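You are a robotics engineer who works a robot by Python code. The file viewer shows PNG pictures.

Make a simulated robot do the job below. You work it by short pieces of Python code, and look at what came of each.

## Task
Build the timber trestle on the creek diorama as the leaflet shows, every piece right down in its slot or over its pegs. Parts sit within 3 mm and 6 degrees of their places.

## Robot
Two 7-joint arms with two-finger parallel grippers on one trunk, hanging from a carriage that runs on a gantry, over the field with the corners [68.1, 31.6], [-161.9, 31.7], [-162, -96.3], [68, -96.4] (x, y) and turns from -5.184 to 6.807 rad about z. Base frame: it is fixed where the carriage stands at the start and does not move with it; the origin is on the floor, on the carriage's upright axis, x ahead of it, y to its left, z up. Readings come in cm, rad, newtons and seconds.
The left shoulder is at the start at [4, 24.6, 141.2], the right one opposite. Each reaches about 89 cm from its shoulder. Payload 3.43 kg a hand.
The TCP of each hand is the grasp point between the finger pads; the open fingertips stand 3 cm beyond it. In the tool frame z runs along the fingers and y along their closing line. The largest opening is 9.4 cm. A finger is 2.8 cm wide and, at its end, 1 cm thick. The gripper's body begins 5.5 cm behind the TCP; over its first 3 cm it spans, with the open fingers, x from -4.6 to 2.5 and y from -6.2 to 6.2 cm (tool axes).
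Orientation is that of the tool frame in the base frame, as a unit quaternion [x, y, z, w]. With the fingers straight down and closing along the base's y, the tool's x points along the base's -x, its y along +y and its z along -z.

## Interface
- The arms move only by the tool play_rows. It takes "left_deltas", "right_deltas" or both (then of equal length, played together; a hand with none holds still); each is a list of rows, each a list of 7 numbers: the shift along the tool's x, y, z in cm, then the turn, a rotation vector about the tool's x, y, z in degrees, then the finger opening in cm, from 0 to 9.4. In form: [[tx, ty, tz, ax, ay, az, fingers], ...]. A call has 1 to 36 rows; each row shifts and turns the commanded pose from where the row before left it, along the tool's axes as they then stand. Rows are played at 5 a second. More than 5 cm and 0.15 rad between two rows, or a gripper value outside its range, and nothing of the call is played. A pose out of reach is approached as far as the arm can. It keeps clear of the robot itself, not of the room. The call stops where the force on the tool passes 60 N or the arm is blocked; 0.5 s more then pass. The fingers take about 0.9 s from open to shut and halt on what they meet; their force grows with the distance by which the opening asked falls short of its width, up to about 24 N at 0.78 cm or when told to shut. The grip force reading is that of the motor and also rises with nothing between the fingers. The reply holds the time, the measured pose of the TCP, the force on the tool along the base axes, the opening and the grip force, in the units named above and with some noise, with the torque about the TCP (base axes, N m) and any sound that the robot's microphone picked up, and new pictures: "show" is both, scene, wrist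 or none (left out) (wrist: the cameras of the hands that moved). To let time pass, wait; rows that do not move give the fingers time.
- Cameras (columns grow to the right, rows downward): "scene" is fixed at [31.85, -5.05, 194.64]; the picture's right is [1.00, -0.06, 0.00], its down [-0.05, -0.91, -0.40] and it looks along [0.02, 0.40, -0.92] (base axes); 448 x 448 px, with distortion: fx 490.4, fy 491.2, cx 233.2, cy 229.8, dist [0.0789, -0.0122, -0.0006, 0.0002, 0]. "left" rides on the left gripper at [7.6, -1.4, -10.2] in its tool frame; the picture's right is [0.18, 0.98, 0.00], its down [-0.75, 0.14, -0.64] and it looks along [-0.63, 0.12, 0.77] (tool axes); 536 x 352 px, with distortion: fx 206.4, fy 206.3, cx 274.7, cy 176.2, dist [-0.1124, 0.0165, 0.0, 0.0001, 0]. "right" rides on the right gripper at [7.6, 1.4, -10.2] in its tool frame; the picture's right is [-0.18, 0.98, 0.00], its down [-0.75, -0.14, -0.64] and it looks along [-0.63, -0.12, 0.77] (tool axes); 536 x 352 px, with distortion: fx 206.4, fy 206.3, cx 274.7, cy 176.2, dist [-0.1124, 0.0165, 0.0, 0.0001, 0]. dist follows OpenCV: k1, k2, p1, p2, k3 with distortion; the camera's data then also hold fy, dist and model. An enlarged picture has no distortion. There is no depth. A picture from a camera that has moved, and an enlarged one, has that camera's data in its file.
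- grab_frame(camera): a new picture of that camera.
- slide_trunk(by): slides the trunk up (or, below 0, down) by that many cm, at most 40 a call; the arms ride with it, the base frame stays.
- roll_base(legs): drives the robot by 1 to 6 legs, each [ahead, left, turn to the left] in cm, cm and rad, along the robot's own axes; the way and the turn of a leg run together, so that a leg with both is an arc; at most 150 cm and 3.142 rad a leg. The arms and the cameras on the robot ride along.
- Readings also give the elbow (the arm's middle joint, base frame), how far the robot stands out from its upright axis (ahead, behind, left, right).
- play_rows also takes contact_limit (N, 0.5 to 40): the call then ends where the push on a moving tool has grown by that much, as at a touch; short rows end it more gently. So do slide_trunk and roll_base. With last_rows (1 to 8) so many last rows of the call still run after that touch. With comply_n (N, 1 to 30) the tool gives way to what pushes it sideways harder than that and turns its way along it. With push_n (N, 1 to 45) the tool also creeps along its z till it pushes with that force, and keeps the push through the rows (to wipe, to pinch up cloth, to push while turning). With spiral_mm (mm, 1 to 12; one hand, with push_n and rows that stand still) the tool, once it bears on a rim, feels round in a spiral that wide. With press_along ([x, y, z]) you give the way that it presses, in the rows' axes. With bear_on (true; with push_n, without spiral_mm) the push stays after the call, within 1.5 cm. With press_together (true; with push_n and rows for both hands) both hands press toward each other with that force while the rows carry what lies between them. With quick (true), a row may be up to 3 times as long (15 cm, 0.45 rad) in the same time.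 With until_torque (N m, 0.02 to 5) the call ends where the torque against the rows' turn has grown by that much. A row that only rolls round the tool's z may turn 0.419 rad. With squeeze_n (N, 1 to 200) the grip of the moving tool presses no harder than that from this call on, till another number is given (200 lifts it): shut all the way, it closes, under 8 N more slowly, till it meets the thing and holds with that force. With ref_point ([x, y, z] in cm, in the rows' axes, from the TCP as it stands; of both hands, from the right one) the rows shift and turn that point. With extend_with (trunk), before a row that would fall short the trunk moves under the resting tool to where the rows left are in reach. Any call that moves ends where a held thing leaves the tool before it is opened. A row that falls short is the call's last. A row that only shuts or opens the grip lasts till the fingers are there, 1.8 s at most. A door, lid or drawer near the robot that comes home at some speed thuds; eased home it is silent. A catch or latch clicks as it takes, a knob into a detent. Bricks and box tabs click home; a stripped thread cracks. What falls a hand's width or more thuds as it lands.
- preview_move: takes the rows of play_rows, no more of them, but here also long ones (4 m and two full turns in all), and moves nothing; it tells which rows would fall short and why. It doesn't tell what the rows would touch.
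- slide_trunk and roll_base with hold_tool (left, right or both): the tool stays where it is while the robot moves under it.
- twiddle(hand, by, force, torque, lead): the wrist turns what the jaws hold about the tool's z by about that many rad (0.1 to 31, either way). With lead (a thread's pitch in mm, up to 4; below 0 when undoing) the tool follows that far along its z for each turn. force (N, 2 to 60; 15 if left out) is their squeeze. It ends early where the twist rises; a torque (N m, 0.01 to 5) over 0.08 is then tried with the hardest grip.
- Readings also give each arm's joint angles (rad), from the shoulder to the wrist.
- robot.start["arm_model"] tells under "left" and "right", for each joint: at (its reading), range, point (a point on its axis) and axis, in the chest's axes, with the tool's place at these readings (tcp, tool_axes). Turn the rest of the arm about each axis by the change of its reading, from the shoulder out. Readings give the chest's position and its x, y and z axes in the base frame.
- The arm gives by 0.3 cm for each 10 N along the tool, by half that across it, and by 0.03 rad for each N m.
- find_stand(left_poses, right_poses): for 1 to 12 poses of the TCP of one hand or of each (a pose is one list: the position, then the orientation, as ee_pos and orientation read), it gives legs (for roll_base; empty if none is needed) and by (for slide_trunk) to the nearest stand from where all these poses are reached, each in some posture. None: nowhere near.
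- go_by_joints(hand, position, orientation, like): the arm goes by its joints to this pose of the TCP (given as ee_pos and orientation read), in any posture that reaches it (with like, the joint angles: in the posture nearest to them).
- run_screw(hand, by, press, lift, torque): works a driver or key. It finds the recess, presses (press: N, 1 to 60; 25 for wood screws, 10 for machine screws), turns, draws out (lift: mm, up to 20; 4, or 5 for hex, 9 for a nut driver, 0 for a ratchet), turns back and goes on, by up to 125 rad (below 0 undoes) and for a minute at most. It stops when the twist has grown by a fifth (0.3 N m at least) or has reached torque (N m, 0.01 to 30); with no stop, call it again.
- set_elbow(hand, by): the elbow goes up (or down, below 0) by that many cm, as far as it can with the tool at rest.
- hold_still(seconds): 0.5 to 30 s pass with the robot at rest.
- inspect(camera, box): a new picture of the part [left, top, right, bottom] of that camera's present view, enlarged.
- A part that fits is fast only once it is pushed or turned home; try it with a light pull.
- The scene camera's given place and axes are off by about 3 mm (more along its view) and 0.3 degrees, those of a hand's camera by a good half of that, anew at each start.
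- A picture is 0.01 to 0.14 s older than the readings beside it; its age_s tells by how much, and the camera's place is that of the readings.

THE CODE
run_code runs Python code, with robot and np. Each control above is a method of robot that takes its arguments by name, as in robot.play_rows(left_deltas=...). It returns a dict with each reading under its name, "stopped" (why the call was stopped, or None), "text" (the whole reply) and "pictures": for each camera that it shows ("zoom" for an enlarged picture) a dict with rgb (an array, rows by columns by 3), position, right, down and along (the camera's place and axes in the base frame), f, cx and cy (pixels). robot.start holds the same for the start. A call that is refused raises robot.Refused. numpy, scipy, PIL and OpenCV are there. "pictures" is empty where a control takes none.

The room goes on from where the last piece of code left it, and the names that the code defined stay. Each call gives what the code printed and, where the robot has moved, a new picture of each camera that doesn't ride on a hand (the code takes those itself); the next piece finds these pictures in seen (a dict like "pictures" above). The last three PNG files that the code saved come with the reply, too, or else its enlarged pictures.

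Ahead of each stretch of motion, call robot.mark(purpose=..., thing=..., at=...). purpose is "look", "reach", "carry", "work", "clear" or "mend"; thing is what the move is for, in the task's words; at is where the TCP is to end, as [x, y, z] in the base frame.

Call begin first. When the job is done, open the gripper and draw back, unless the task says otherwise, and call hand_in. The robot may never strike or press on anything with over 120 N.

Request:
begin()

```text
The code runs in /workdir/runs/start0.
time: 0.0
left_ee_pos: [33.16, 41.76, 117.61]
left_orientation: [0.0, 1.0, 0.0, 0.0]
left_wrist_force: [0.9, -0.3, -0.7]
left_moment: [0.0, 0.01, 0.0]
left_grip_width: 9.38
left_grip_force: 0.0
left_joint angles: [-0.199, 2.035, 0.017, 2.271, -1.124, 0.22, 2.372]
left_elbow: [10.06, 54.91, 155.61]
right_ee_pos: [46.26, 1.95, 112.13]
right_orientation: [0.0, 1.0, 0.0, 0.0]
right_wrist_force: [-0.2, 0.4, 1.4]
right_moment: [0.0, -0.01, 0.01]
right_grip_width: 9.4
right_grip_force: 0.0
right_joint angles: [2.049, -0.066, -2.279, 1.642, -0.803, 0.428, -3.009]
right_elbow: [34.84, -19.97, 154.76]
trunk travel left (down, up): [-72.5, 5.6]
robot x, y, heading: [0.16, -0.36, 0.005]
stands out: [50.8, 9.4, 63.3, 31.2]
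chest position: [0.12, 0.04, 141.29]
chest axes: [[1.0, 0.0, 0.0], [0.0, 1.0, 0.0], [0.0, 0.0, 1.0]]
at 0 s; pictures: scene
```

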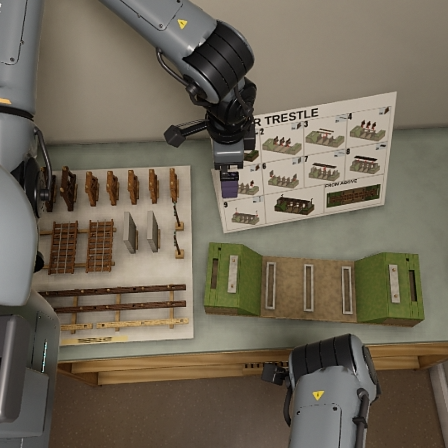

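```python
print(robot.start.keys())
for k,v in robot.start.items():
    if k not in ('pictures','text'): print(k, v)
print({k:(v if k!='rgb' else v.shape) for k,v in robot.start['pictures']['scene'].items()})
r=robot.inspect(camera='scene', box=[205,85,405,240])
print(r['text'])
print({k:(v if k!='rgb' else v.shape) for k,v in r['pictures']['zoom'].items()})
r=robot.inspect(camera='scene', box=[20,155,210,350])
r=robot.inspect(camera='scene', box=[195,225,435,345])
```

```text
dict_keys(['stopped', 'text', 'time', 'left_ee_pos', 'left_orientation', 'left_wrist_force', 'left_moment', 'left_grip_width', 'left_grip_force', 'left_joint angles', 'left_elbow', 'right_ee_pos', 'right_orientation', 'right_wrist_force', 'right_moment', 'right_grip_width', 'right_grip_force', 'right_joint angles', 'right_elbow', 'trunk travel left (down, up)', 'robot x, y, heading', 'stands out', 'chest position', 'chest axes', 'pictures', 'arm_model'])
stopped None
time 0.0
left_ee_pos [33.16, 41.76, 117.61]
left_orientation [0.0, 1.0, 0.0, 0.0]
left_wrist_force [0.9, -0.3, -0.7]
left_moment [0.0, 0.01, 0.0]
left_grip_width 9.38
left_grip_force 0.0
left_joint angles [-0.199, 2.035, 0.017, 2.271, -1.124, 0.22, 2.372]
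left_elbow [10.06, 54.91, 155.61]
right_ee_pos [46.26, 1.95, 112.13]
right_orientation [0.0, 1.0, 0.0, 0.0]
right_wrist_force [-0.2, 0.4, 1.4]
right_moment [0.0, -0.01, 0.01]
right_grip_width 9.4
right_grip_force 0.0
right_joint angles [2.049, -0.066, -2.279, 1.642, -0.803, 0.428, -3.009]
right_elbow [34.84, -19.97, 154.76]
trunk travel left (down, up) [-72.5, 5.6]
robot x, y, heading [0.16, -0.36, 0.005]
stands out [50.8, 9.4, 63.3, 31.2]
chest position [0.12, 0.04, 141.29]
chest axes [[1.0, 0.0, 0.0], [0.0, 1.0, 0.0], [0.0, 0.0, 1.0]]
arm_model {'left': {'at': [-0.19897, 2.03418, 0.01798, 2.27067, -1.12452, 0.21991, 2.37225], 'range': [[-1.15192, 2.96706], [-0.40143, 2.56563], [-2.56563, 2.56563], [0.03491, 2.51327], [-1.46608, 1.46608], [-2.00713, 2.00713], [-3.00197, 3.00197]], 'point': [[4.0, 17.32, 0.0], [4.0, 24.62, 0.0], [4.9, 33.71, 4.46], [10.07, 54.9, 14.28], [31.94, 40.54, 3.04], [33.16, 41.73, -4.59], [33.16, 41.73, -10.09]], 'axis': [[0.0, -1.0, 0.0], [0.9803, 0.0, -0.1976], [-0.0883, -0.8945, -0.4382], [-0.159, 0.4469, -0.8803], [-0.701, -0.679, -0.2181], [-0.6958, 0.7183, 0.0], [0.0, 0.0, 1.0]], 'slides': [False, False, False, False, False, False, False], 'tcp': [33.16, 41.73, -23.59], 'tool_axes': [[-1.0, -0.0001, 0.0], [-0.0001, 1.0, 0.0], [0.0, 0.0, -1.0]]}, 'right': {'at': [2.04954, -0.06562, -2.27923, 1.64323, -0.80268, 0.42795, -3.00912], 'range': [[-1.15192, 2.96706], [-0.40143, 2.56563], [-2.56563, 2.56563], [0.03491, 2.51327], [-1.46608, 1.46608], [-2.00713, 2.00713], [-3.00197, 3.00197]], 'point': [[4.0, -17.32, 0.0], [4.0, -24.62, 0.0], [13.0, -23.95, 4.67], [34.81, -20.03, 13.7], [43.03, 1.6, -2.9], [46.24, 2.03, -10.01], [46.24, 2.03, -15.51]], 'axis': [[0.0, -1.0, 0.0], [0.4606, 0.0, -0.8876], [0.8857, 0.0655, 0.4596], [-0.3876, 0.6493, 0.6544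], [0.9019, 0.1201, 0.415], [-0.132, 0.9912, 0.0], [0.0001, 0.0001, -1.0]], 'slides': [False, False, False, False, False, False, False], 'tcp': [46.24, 2.03, -29.01], 'tool_axes': [[-1.0, 0.0, -0.0001], [0.0, 1.0, 0.0001], [0.0001, 0.0001, -1.0]]}}
{'position': array([ 31.85,  -5.05, 194.64]), 'right': array([ 0.9982, -0.0595,  0.    ]), 'down': array([-0.0545, -0.9143, -0.4012]), 'along': array([ 0.0239,  0.4005, -0.916 ]), 'f': 490.4, 'cx': 233.2, 'cy': 229.8, 'fy': 491.2, 'dist': array([ 0.0789, -0.0122, -0.0006,  0.0002,  0.    ]), 'model': 'radial', 'age_s': 0.101, 'rgb': (448, 448, 3)}
2.26 times; it has an f, cx and cy of its own
{'position': array([ 31.85,  -5.05, 194.64]), 'right': array([ 0.9982, -0.0595,  0.    ]), 'down': array([-0.0545, -0.9143, -0.4012]), 'along': array([ 0.0239,  0.4005, -0.916 ]), 'f': 1107.2, 'cx': 63.7, 'cy': 374.4, 'age_s': 0.101, 'rgb': (448, 448, 3)}
at 0 s; pictures: 002_zoom.png, 003_zoom.png, 004_zoom.png
```

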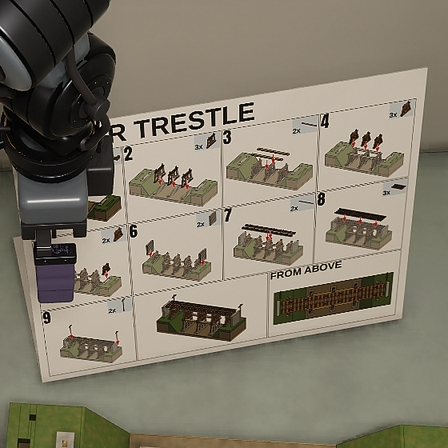

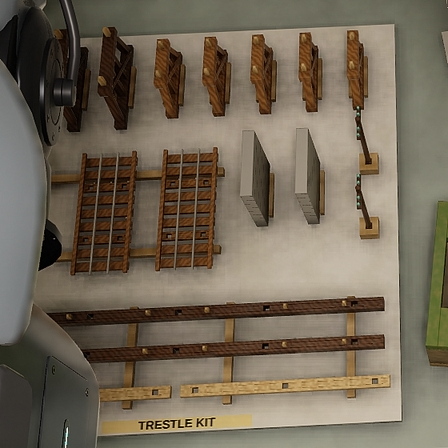

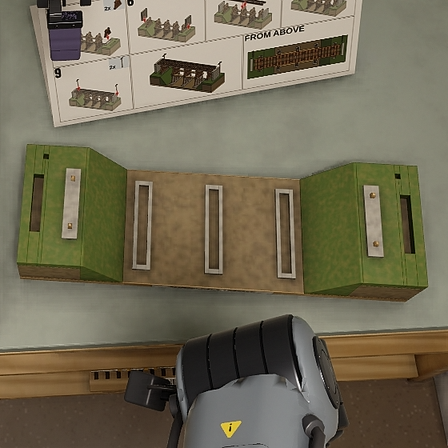

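```python
from PIL import Image
import cv2
def zoom(cam, box):
    return robot.inspect(camera=cam, box=list(box))['pictures']['zoom']
def save(a,name,scale=1):
    a=np.asarray(a)
    if scale!=1: a=cv2.resize(a,None,fx=scale,fy=scale,interpolation=cv2.INTER_CUBIC)
    Image.fromarray(a).save(name)
a=zoom('scene',[245,115,320,190])['rgb'];b=zoom('scene',[320,100,395,175])['rgb']
c=zoom('scene',[225,160,300,235])['rgb'];d=zoom('scene',[315,150,390,225])['rgb']
e=zoom('scene',[265,155,340,230])['rgb']
save(np.hstack([a,b]),'a.png',1.6);save(np.hstack([c,d]),'b.png',1.6);save(e,'c.png',2)
```

```text
at 0 s; pictures: a.png, b.png, c.png
```

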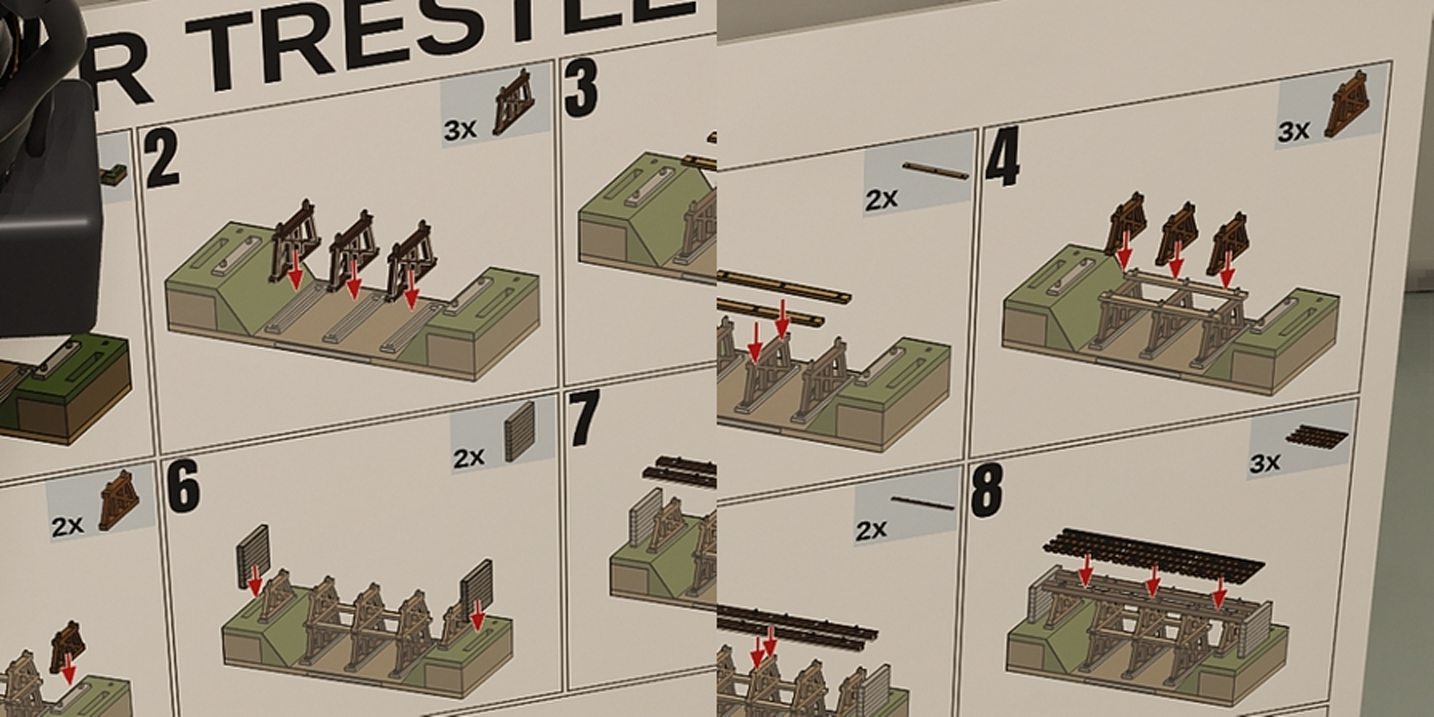

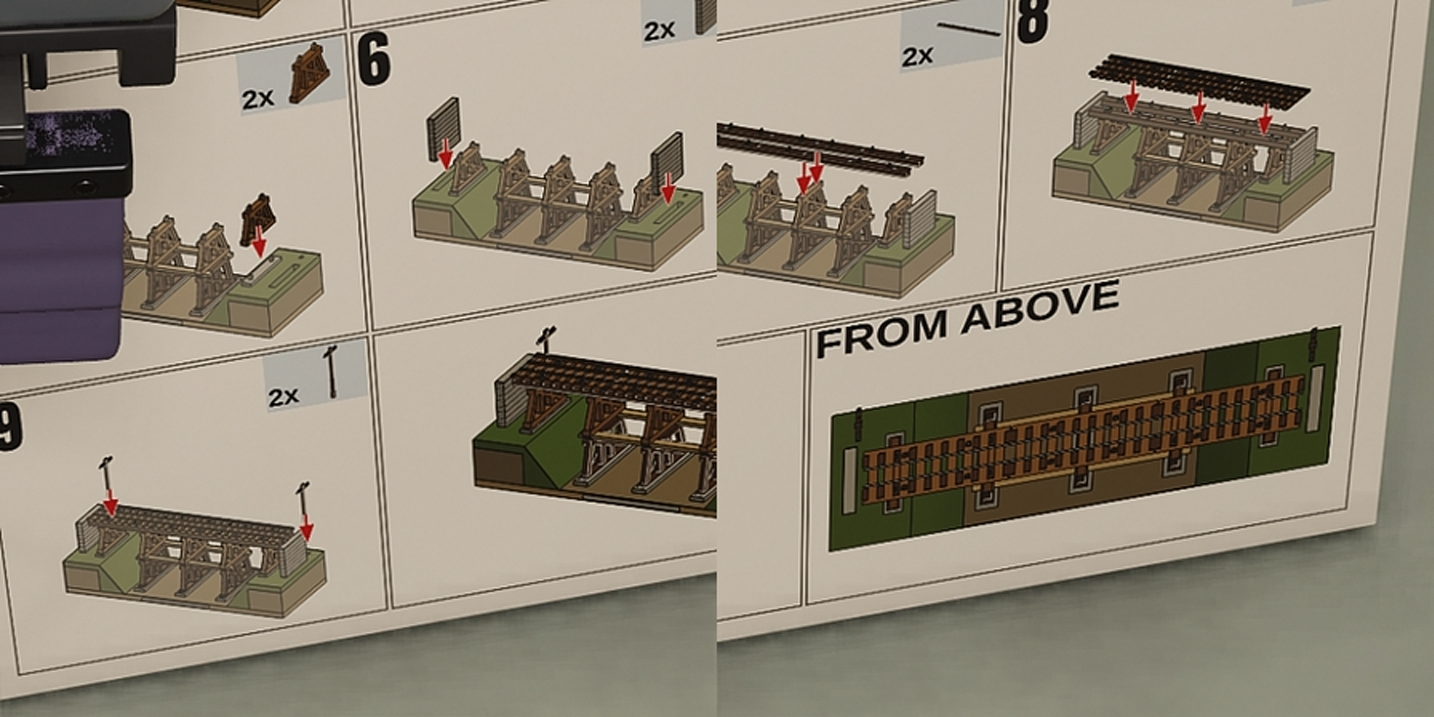

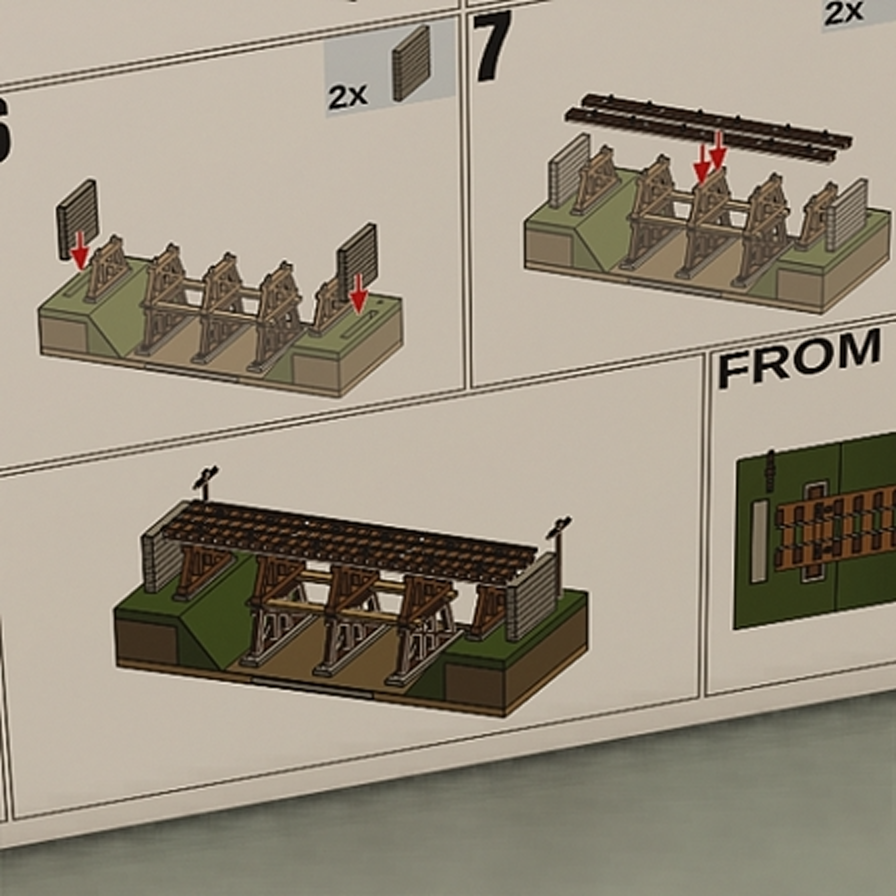

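```python
a=zoom('scene',[35,160,115,240])['rgb'];b=zoom('scene',[110,160,190,240])['rgb']
c=zoom('scene',[35,210,115,290])['rgb'];d=zoom('scene',[115,200,195,280])['rgb']
e=zoom('scene',[35,270,115,350])['rgb'];f=zoom('scene',[115,270,195,350])['rgb']
save(np.hstack([a,b]),'a.png',1.6);save(np.vstack([np.hstack([c,d]),np.hstack([e,f])]),'b.png',1.5)
L=robot.grab_frame(camera='left')['pictures']['left'];R=robot.grab_frame(camera='right')['pictures']['right']
save(np.vstack([L['rgb'],R['rgb']]),'c.png',1.6)
```

```text
at 0 s; pictures: a.png, b.png, c.png
```

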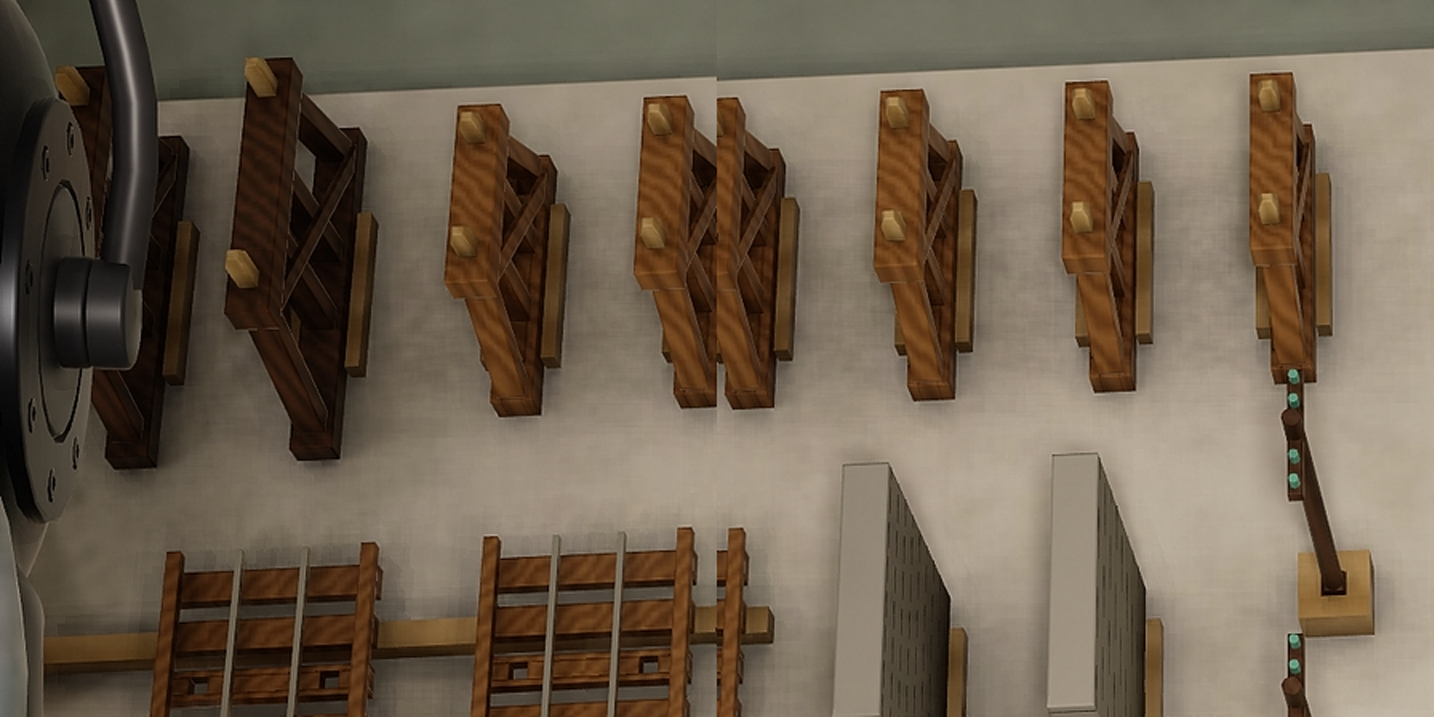

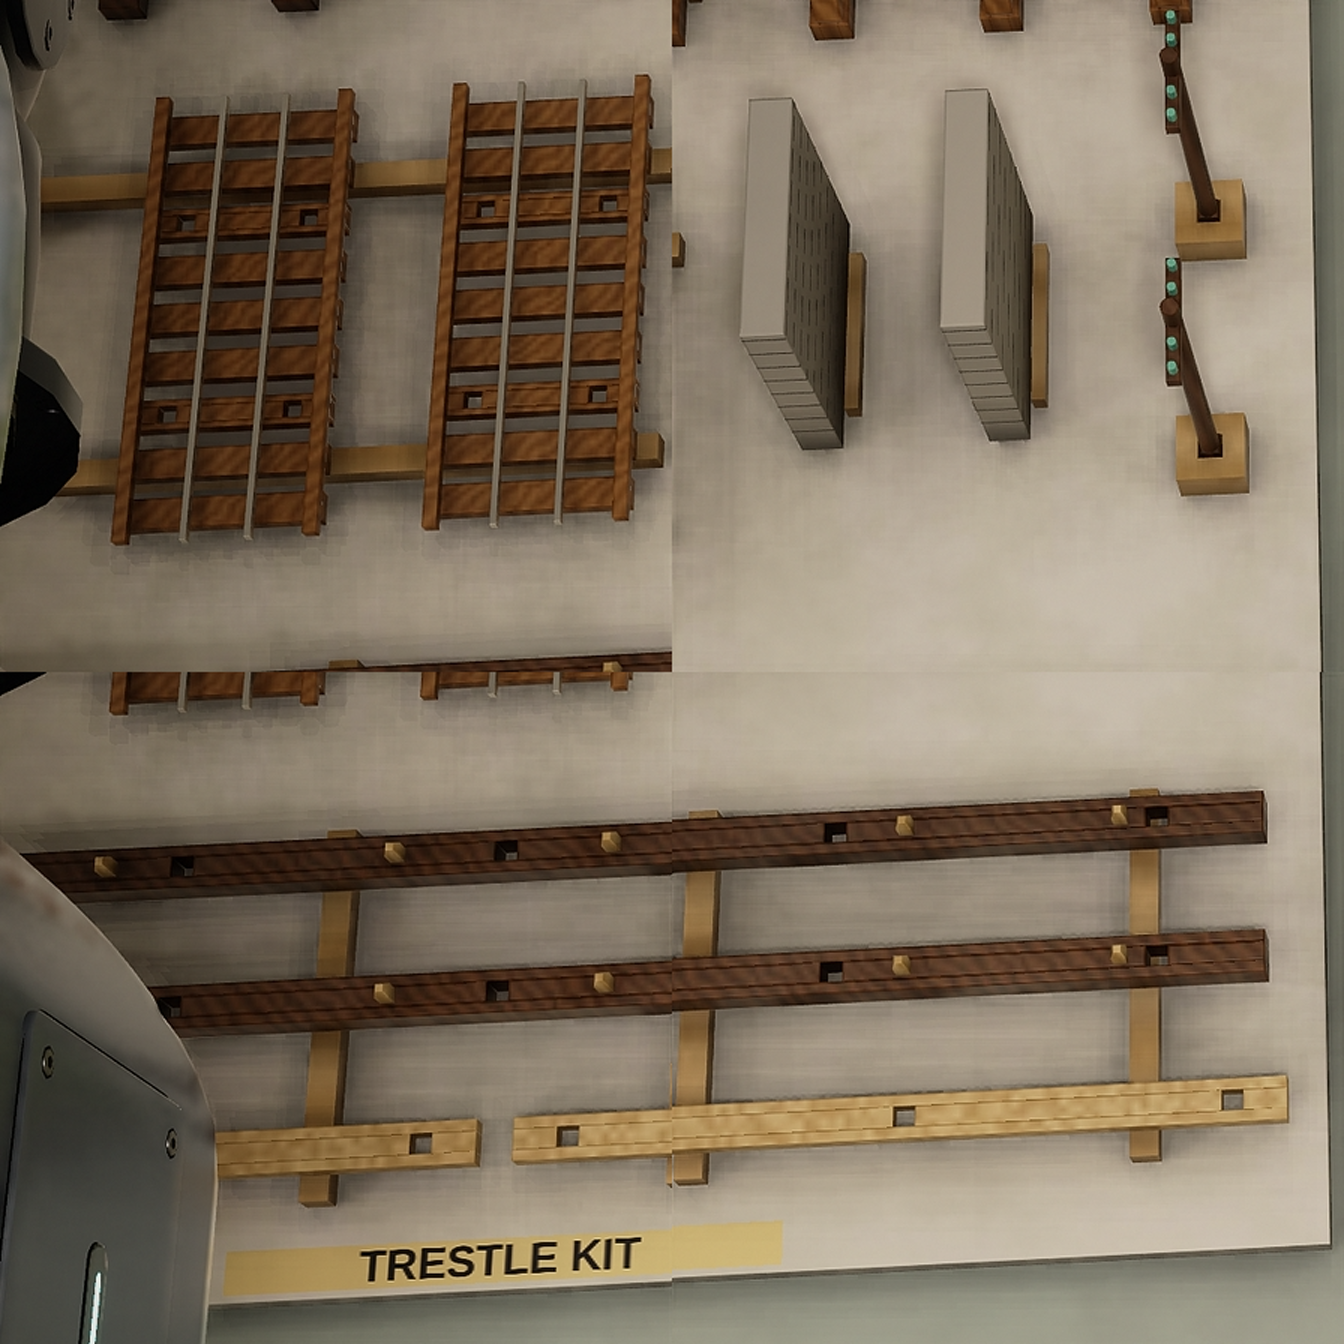

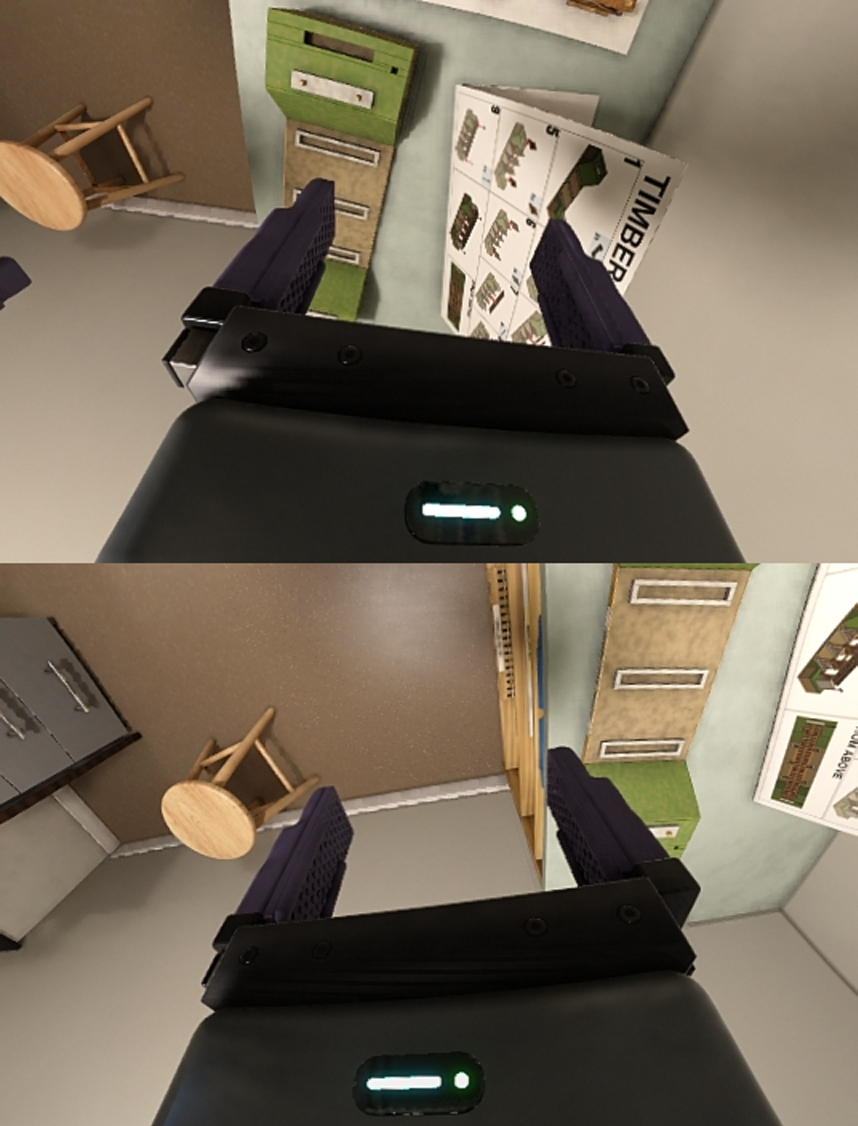

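```python
import time
t=time.time()
z1=zoom('left',[300,60,440,190]); print(time.time()-t, z1['rgb'].shape, {k:v for k,v in z1.items() if k!='rgb'})
save(np.rot90(z1['rgb'],1),'a.png',2)
a=zoom('scene',[198,238,283,323]);b=zoom('scene',[270,245,355,330]);c=zoom('scene',[345,245,430,330])
save(np.hstack([a['rgb'],b['rgb'],c['rgb']]),'b.png',1.4)
a=zoom('scene',[297,110,357,170])['rgb'];b=zoom('scene',[322,170,387,235])['rgb']
save(np.hstack([a,b]),'c.png',1.8)
```

```text
0.8449985980987549 (351, 536, 3) {'position': array([ 25.33,  40.35, 127.85]), 'right': array([-1.831e-01,  9.831e-01, -2.000e-04]), 'down': array([0.7542, 0.1406, 0.6415]), 'along': array([ 0.6306,  0.1174, -0.7671]), 'f': 496.7, 'cx': 13.5, 'cy': 315.0, 'age_s': 0.108}
at 0 s; pictures: a.png, b.png, c.png
```

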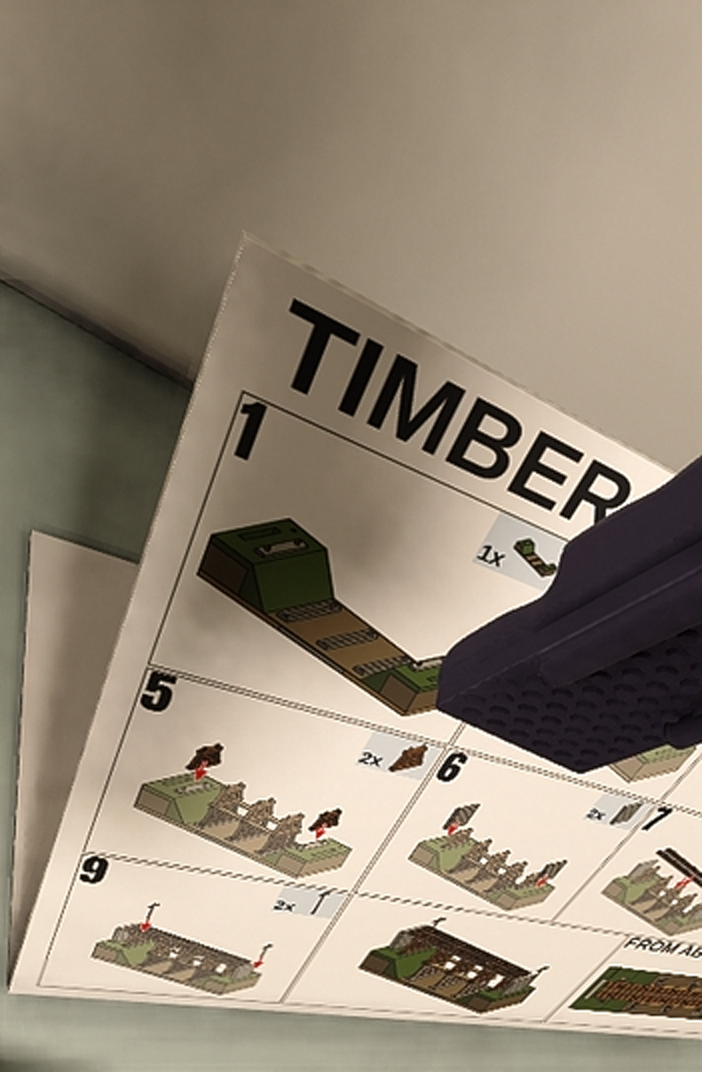

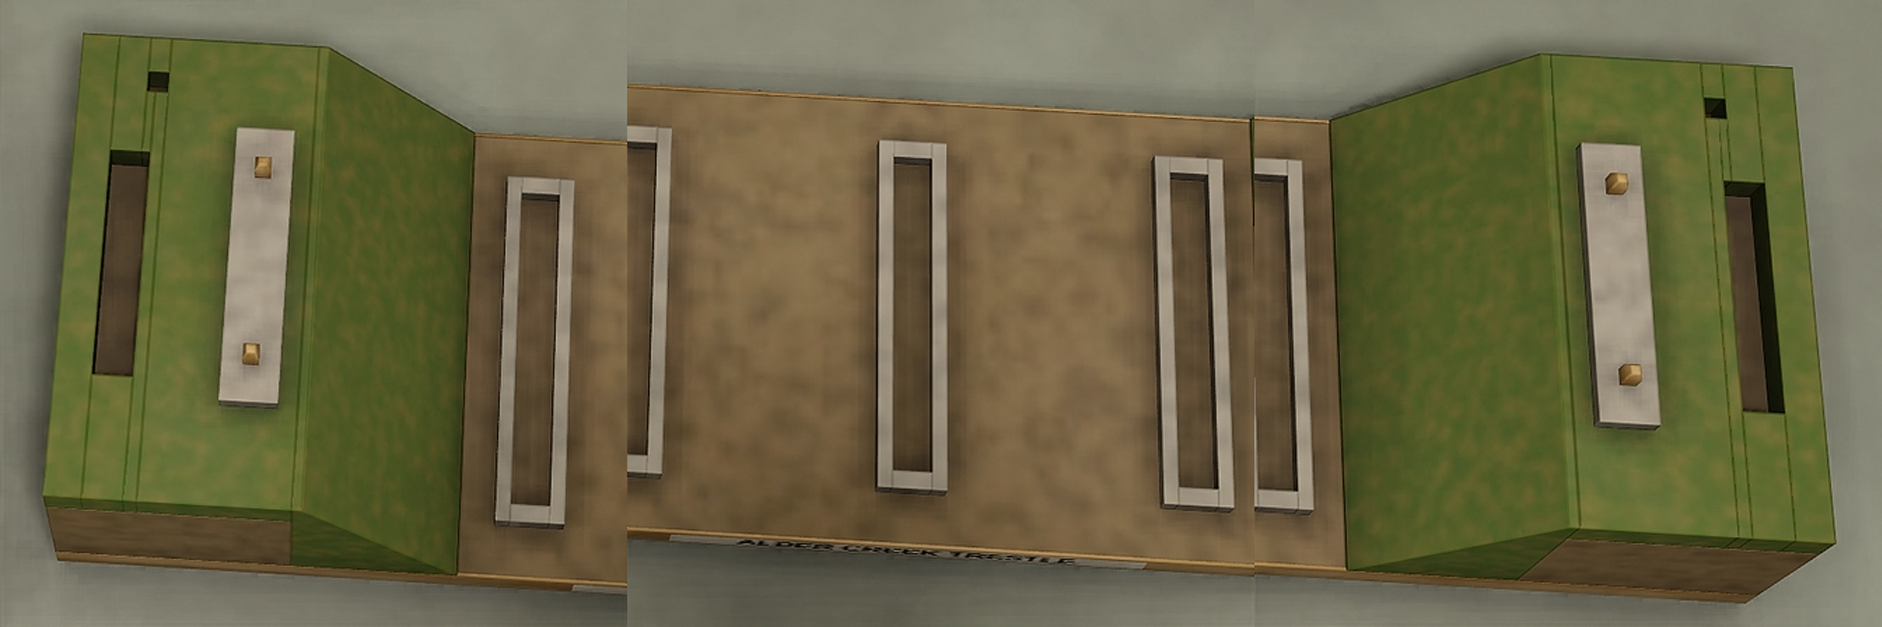

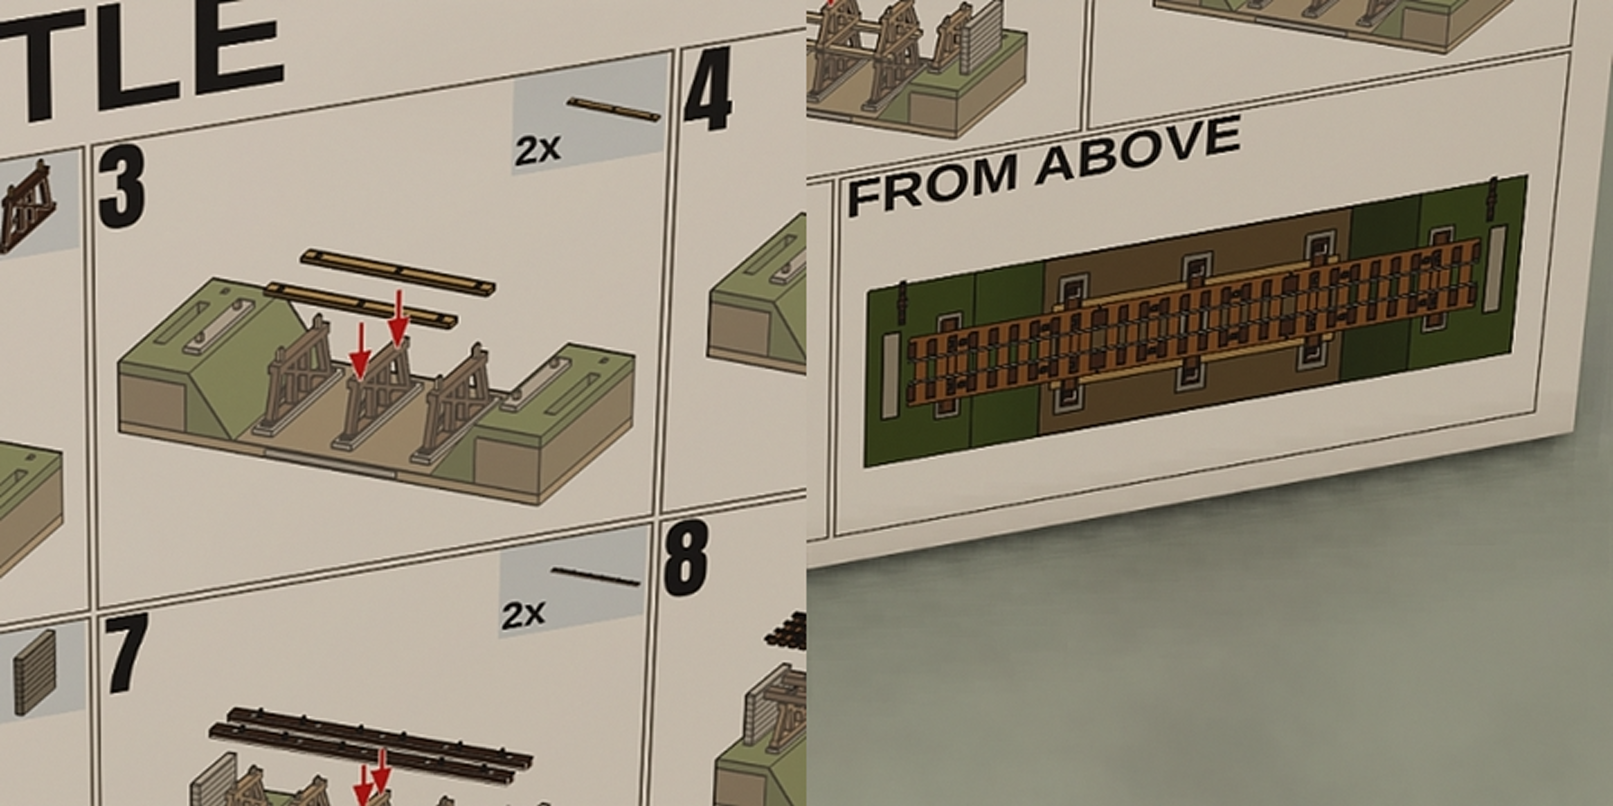

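```python
import pickle, os
from scipy.spatial.transform import Rotation as Rot
from scipy.optimize import least_squares
np.set_printoptions(precision=3,suppress=True,linewidth=160)
F0={'scene':490.4,'left':206.4,'right':206.4}
SZ={'scene':(448,448),'left':(536,352),'right':(536,352)}
def mosaic(cam,box,k=6):
    W,H=SZ[cam]; tw,th=W/k,H/k
    x0,y0,x1,y1=box
    nx=max(1,int(np.ceil((x1-x0-tw)/(tw*0.92)))+1); ny=max(1,int(np.ceil((y1-y0-th)/(th*0.92)))+1)
    xs=np.linspace(x0,max(x0,x1-tw),nx); ys=np.linspace(y0,max(y0,y1-th),ny)
    tiles=[]
    for y in ys:
        for x in xs:
            x_=min(max(x,0),W-tw); y_=min(max(y,0),H-th)
            tiles.append(zoom(cam,[int(round(x_)),int(round(y_)),int(round(x_+tw)),int(round(y_+th))]))
    f=F0[cam]*k
    lo=np.min([[-t['cx']/t['f'],-t['cy']/t['f']] for t in tiles],0)
    hi=np.max([[(t['rgb'].shape[1]-1-t['cx'])/t['f'],(t['rgb'].shape[0]-1-t['cy'])/t['f']] for t in tiles],0)
    cx,cy=-lo*f; w,h=np.ceil((hi-lo)*f).astype(int)+1
    acc=np.zeros((h,w,3),np.float32); ws=np.zeros((h,w),np.float32)
    for t in tiles:
        s=f/t['f']; M=np.array([[s,0,cx-s*t['cx']],[0,s,cy-s*t['cy']]])
        hh,ww=t['rgb'].shape[:2]
        wt=np.minimum.outer(np.minimum(np.arange(hh)+.01,hh-1-np.arange(hh)+.01),np.minimum(np.arange(ww)+.01,ww-1-np.arange(ww)+.01)).astype(np.float32)
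        wt=cv2.warpAffine(wt,M,(w,h)); im=cv2.warpAffine(t['rgb'].astype(np.float32),M,(w,h),flags=cv2.INTER_CUBIC,borderMode=cv2.BORDER_REPLICATE)
        acc+=im*wt[...,None]; ws+=wt
    out=np.clip(acc/np.maximum(ws,1e-6)[...,None],0,255).astype(np.uint8)
    d={kk:np.mean([t[kk] for t in tiles],0) for kk in('position','right','down','along')}
    d.update(rgb=out,f=f,cx=cx,cy=cy,cam=cam,spread=np.std([t['position'] for t in tiles],0))
    return d
def camR(c):
    R=np.array([c['right'],c['down'],c['along']]).T
    u,_,vt=np.linalg.svd(R); return u@vt
def proj(c,P):
    q=(np.asarray(P,float)-c['position'])@camR(c)
    return np.stack([c['f']*q[...,0]/q[...,2]+c['cx'],c['f']*q[...,1]/q[...,2]+c['cy']],-1)
def ray(c,uv):
    uv=np.asarray(uv,float)
    d=np.stack([(uv[...,0]-c['cx'])/c['f'],(uv[...,1]-c['cy'])/c['f'],np.ones(uv.shape[:-1])],-1)@camR(c).T
    return d/np.linalg.norm(d,axis=-1,keepdims=True)
def onz(c,uv,z):
    d=ray(c,uv); return c['position']+d*((z-c['position'][2])/d[...,2:3])
def tri(obs):
    A=np.zeros((3,3));b=np.zeros(3)
    for c,uv in obs:
        d=ray(c,uv);M=np.eye(3)-np.outer(d,d);A+=M;b+=M@c['position']
    P=np.linalg.solve(A,b)
    return P,[np.linalg.norm(np.cross(P-c['position'],ray(c,uv))) for c,uv in obs]
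t=time.time()
S0=mosaic('scene',[25,155,435,350]);print(time.time()-t,S0['rgb'].shape)
L0=mosaic('left',[155,0,275,205]);R0=mosaic('right',[350,0,480,190])
print(time.time()-t,L0['spread'],R0['spread'])
save(S0['rgb'],'S0.png');save(L0['rgb'],'L0.png');save(R0['rgb'],'R0.png')
print(S0['rgb'].shape,L0['rgb'].shape,R0['rgb'].shape)
```

```text
13.119199752807617 (1167, 2436, 3)
22.591920852661133 [0. 0. 0.] [0. 0. 0.]
(1167, 2436, 3) (1389, 919, 3) (1402, 1097, 3)
at 0 s; pictures: L0.png, R0.png
```

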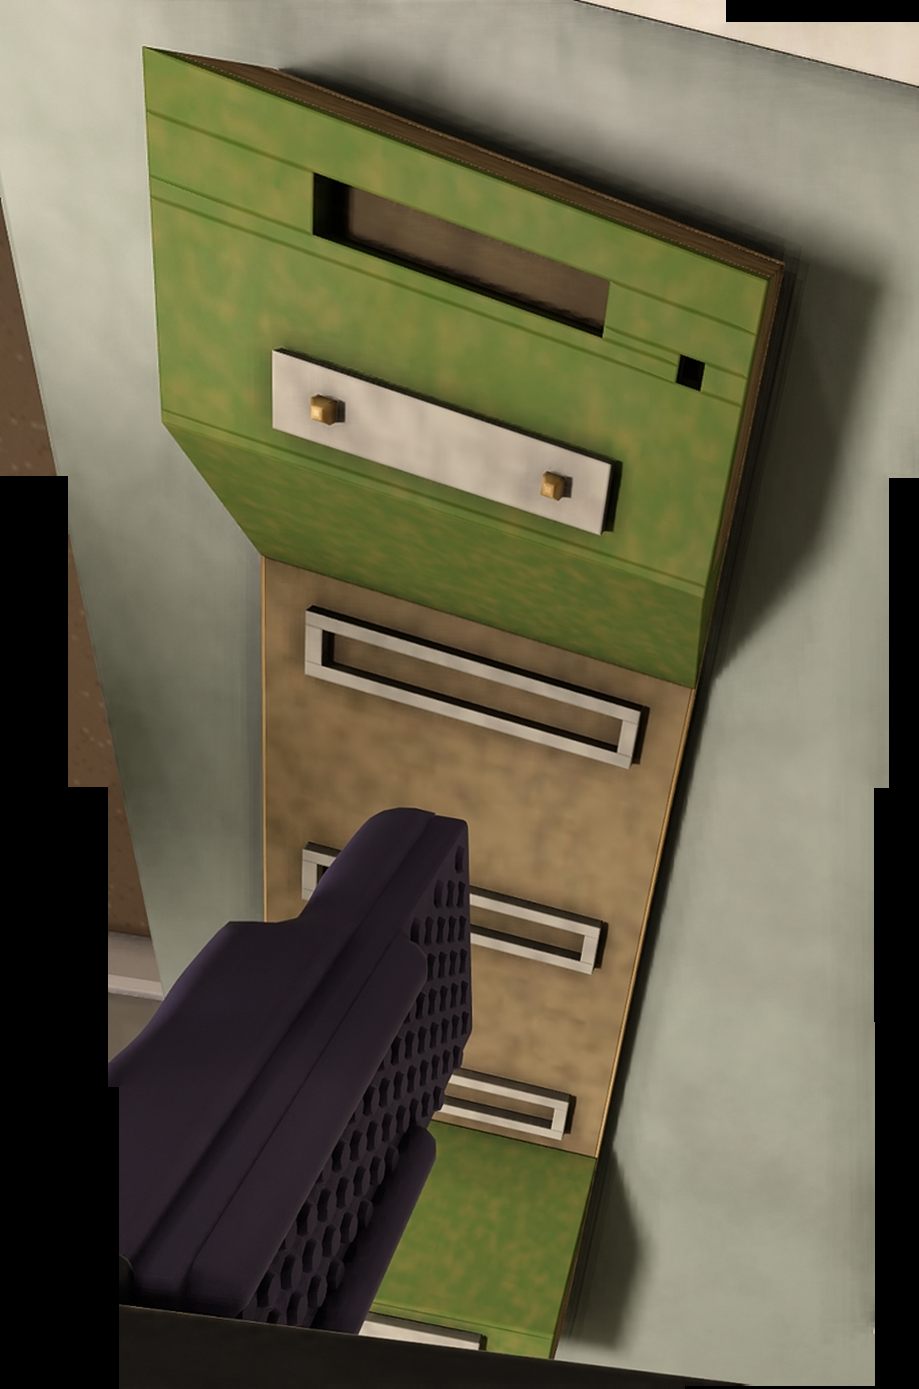

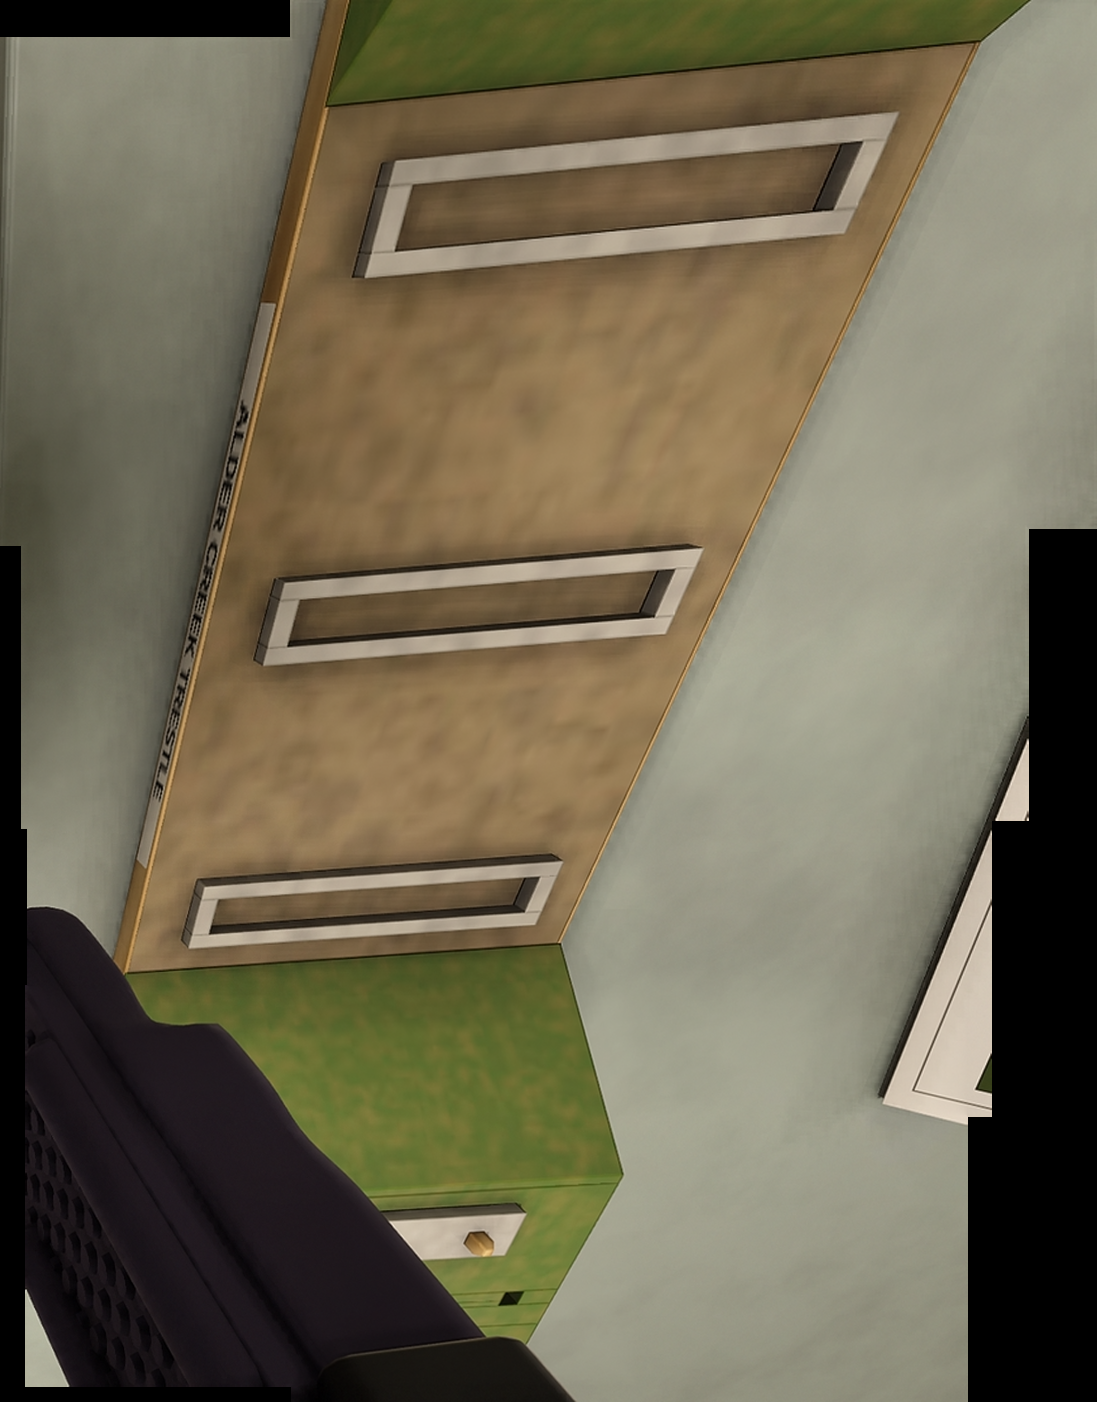

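```python
def crop(c,x0,y0,x1,y1):
    d=dict(c); d['rgb']=c['rgb'][y0:y1,x0:x1]; d['cx']=c['cx']-x0; d['cy']=c['cy']-y0; return d
SD=crop(S0,1020,480,2436,1100); SK=crop(S0,0,0,1100,1167)
save(SD['rgb'],'a.png');save(SK['rgb'],'b.png')
```

```text
at 0 s; pictures: a.png, b.png
```

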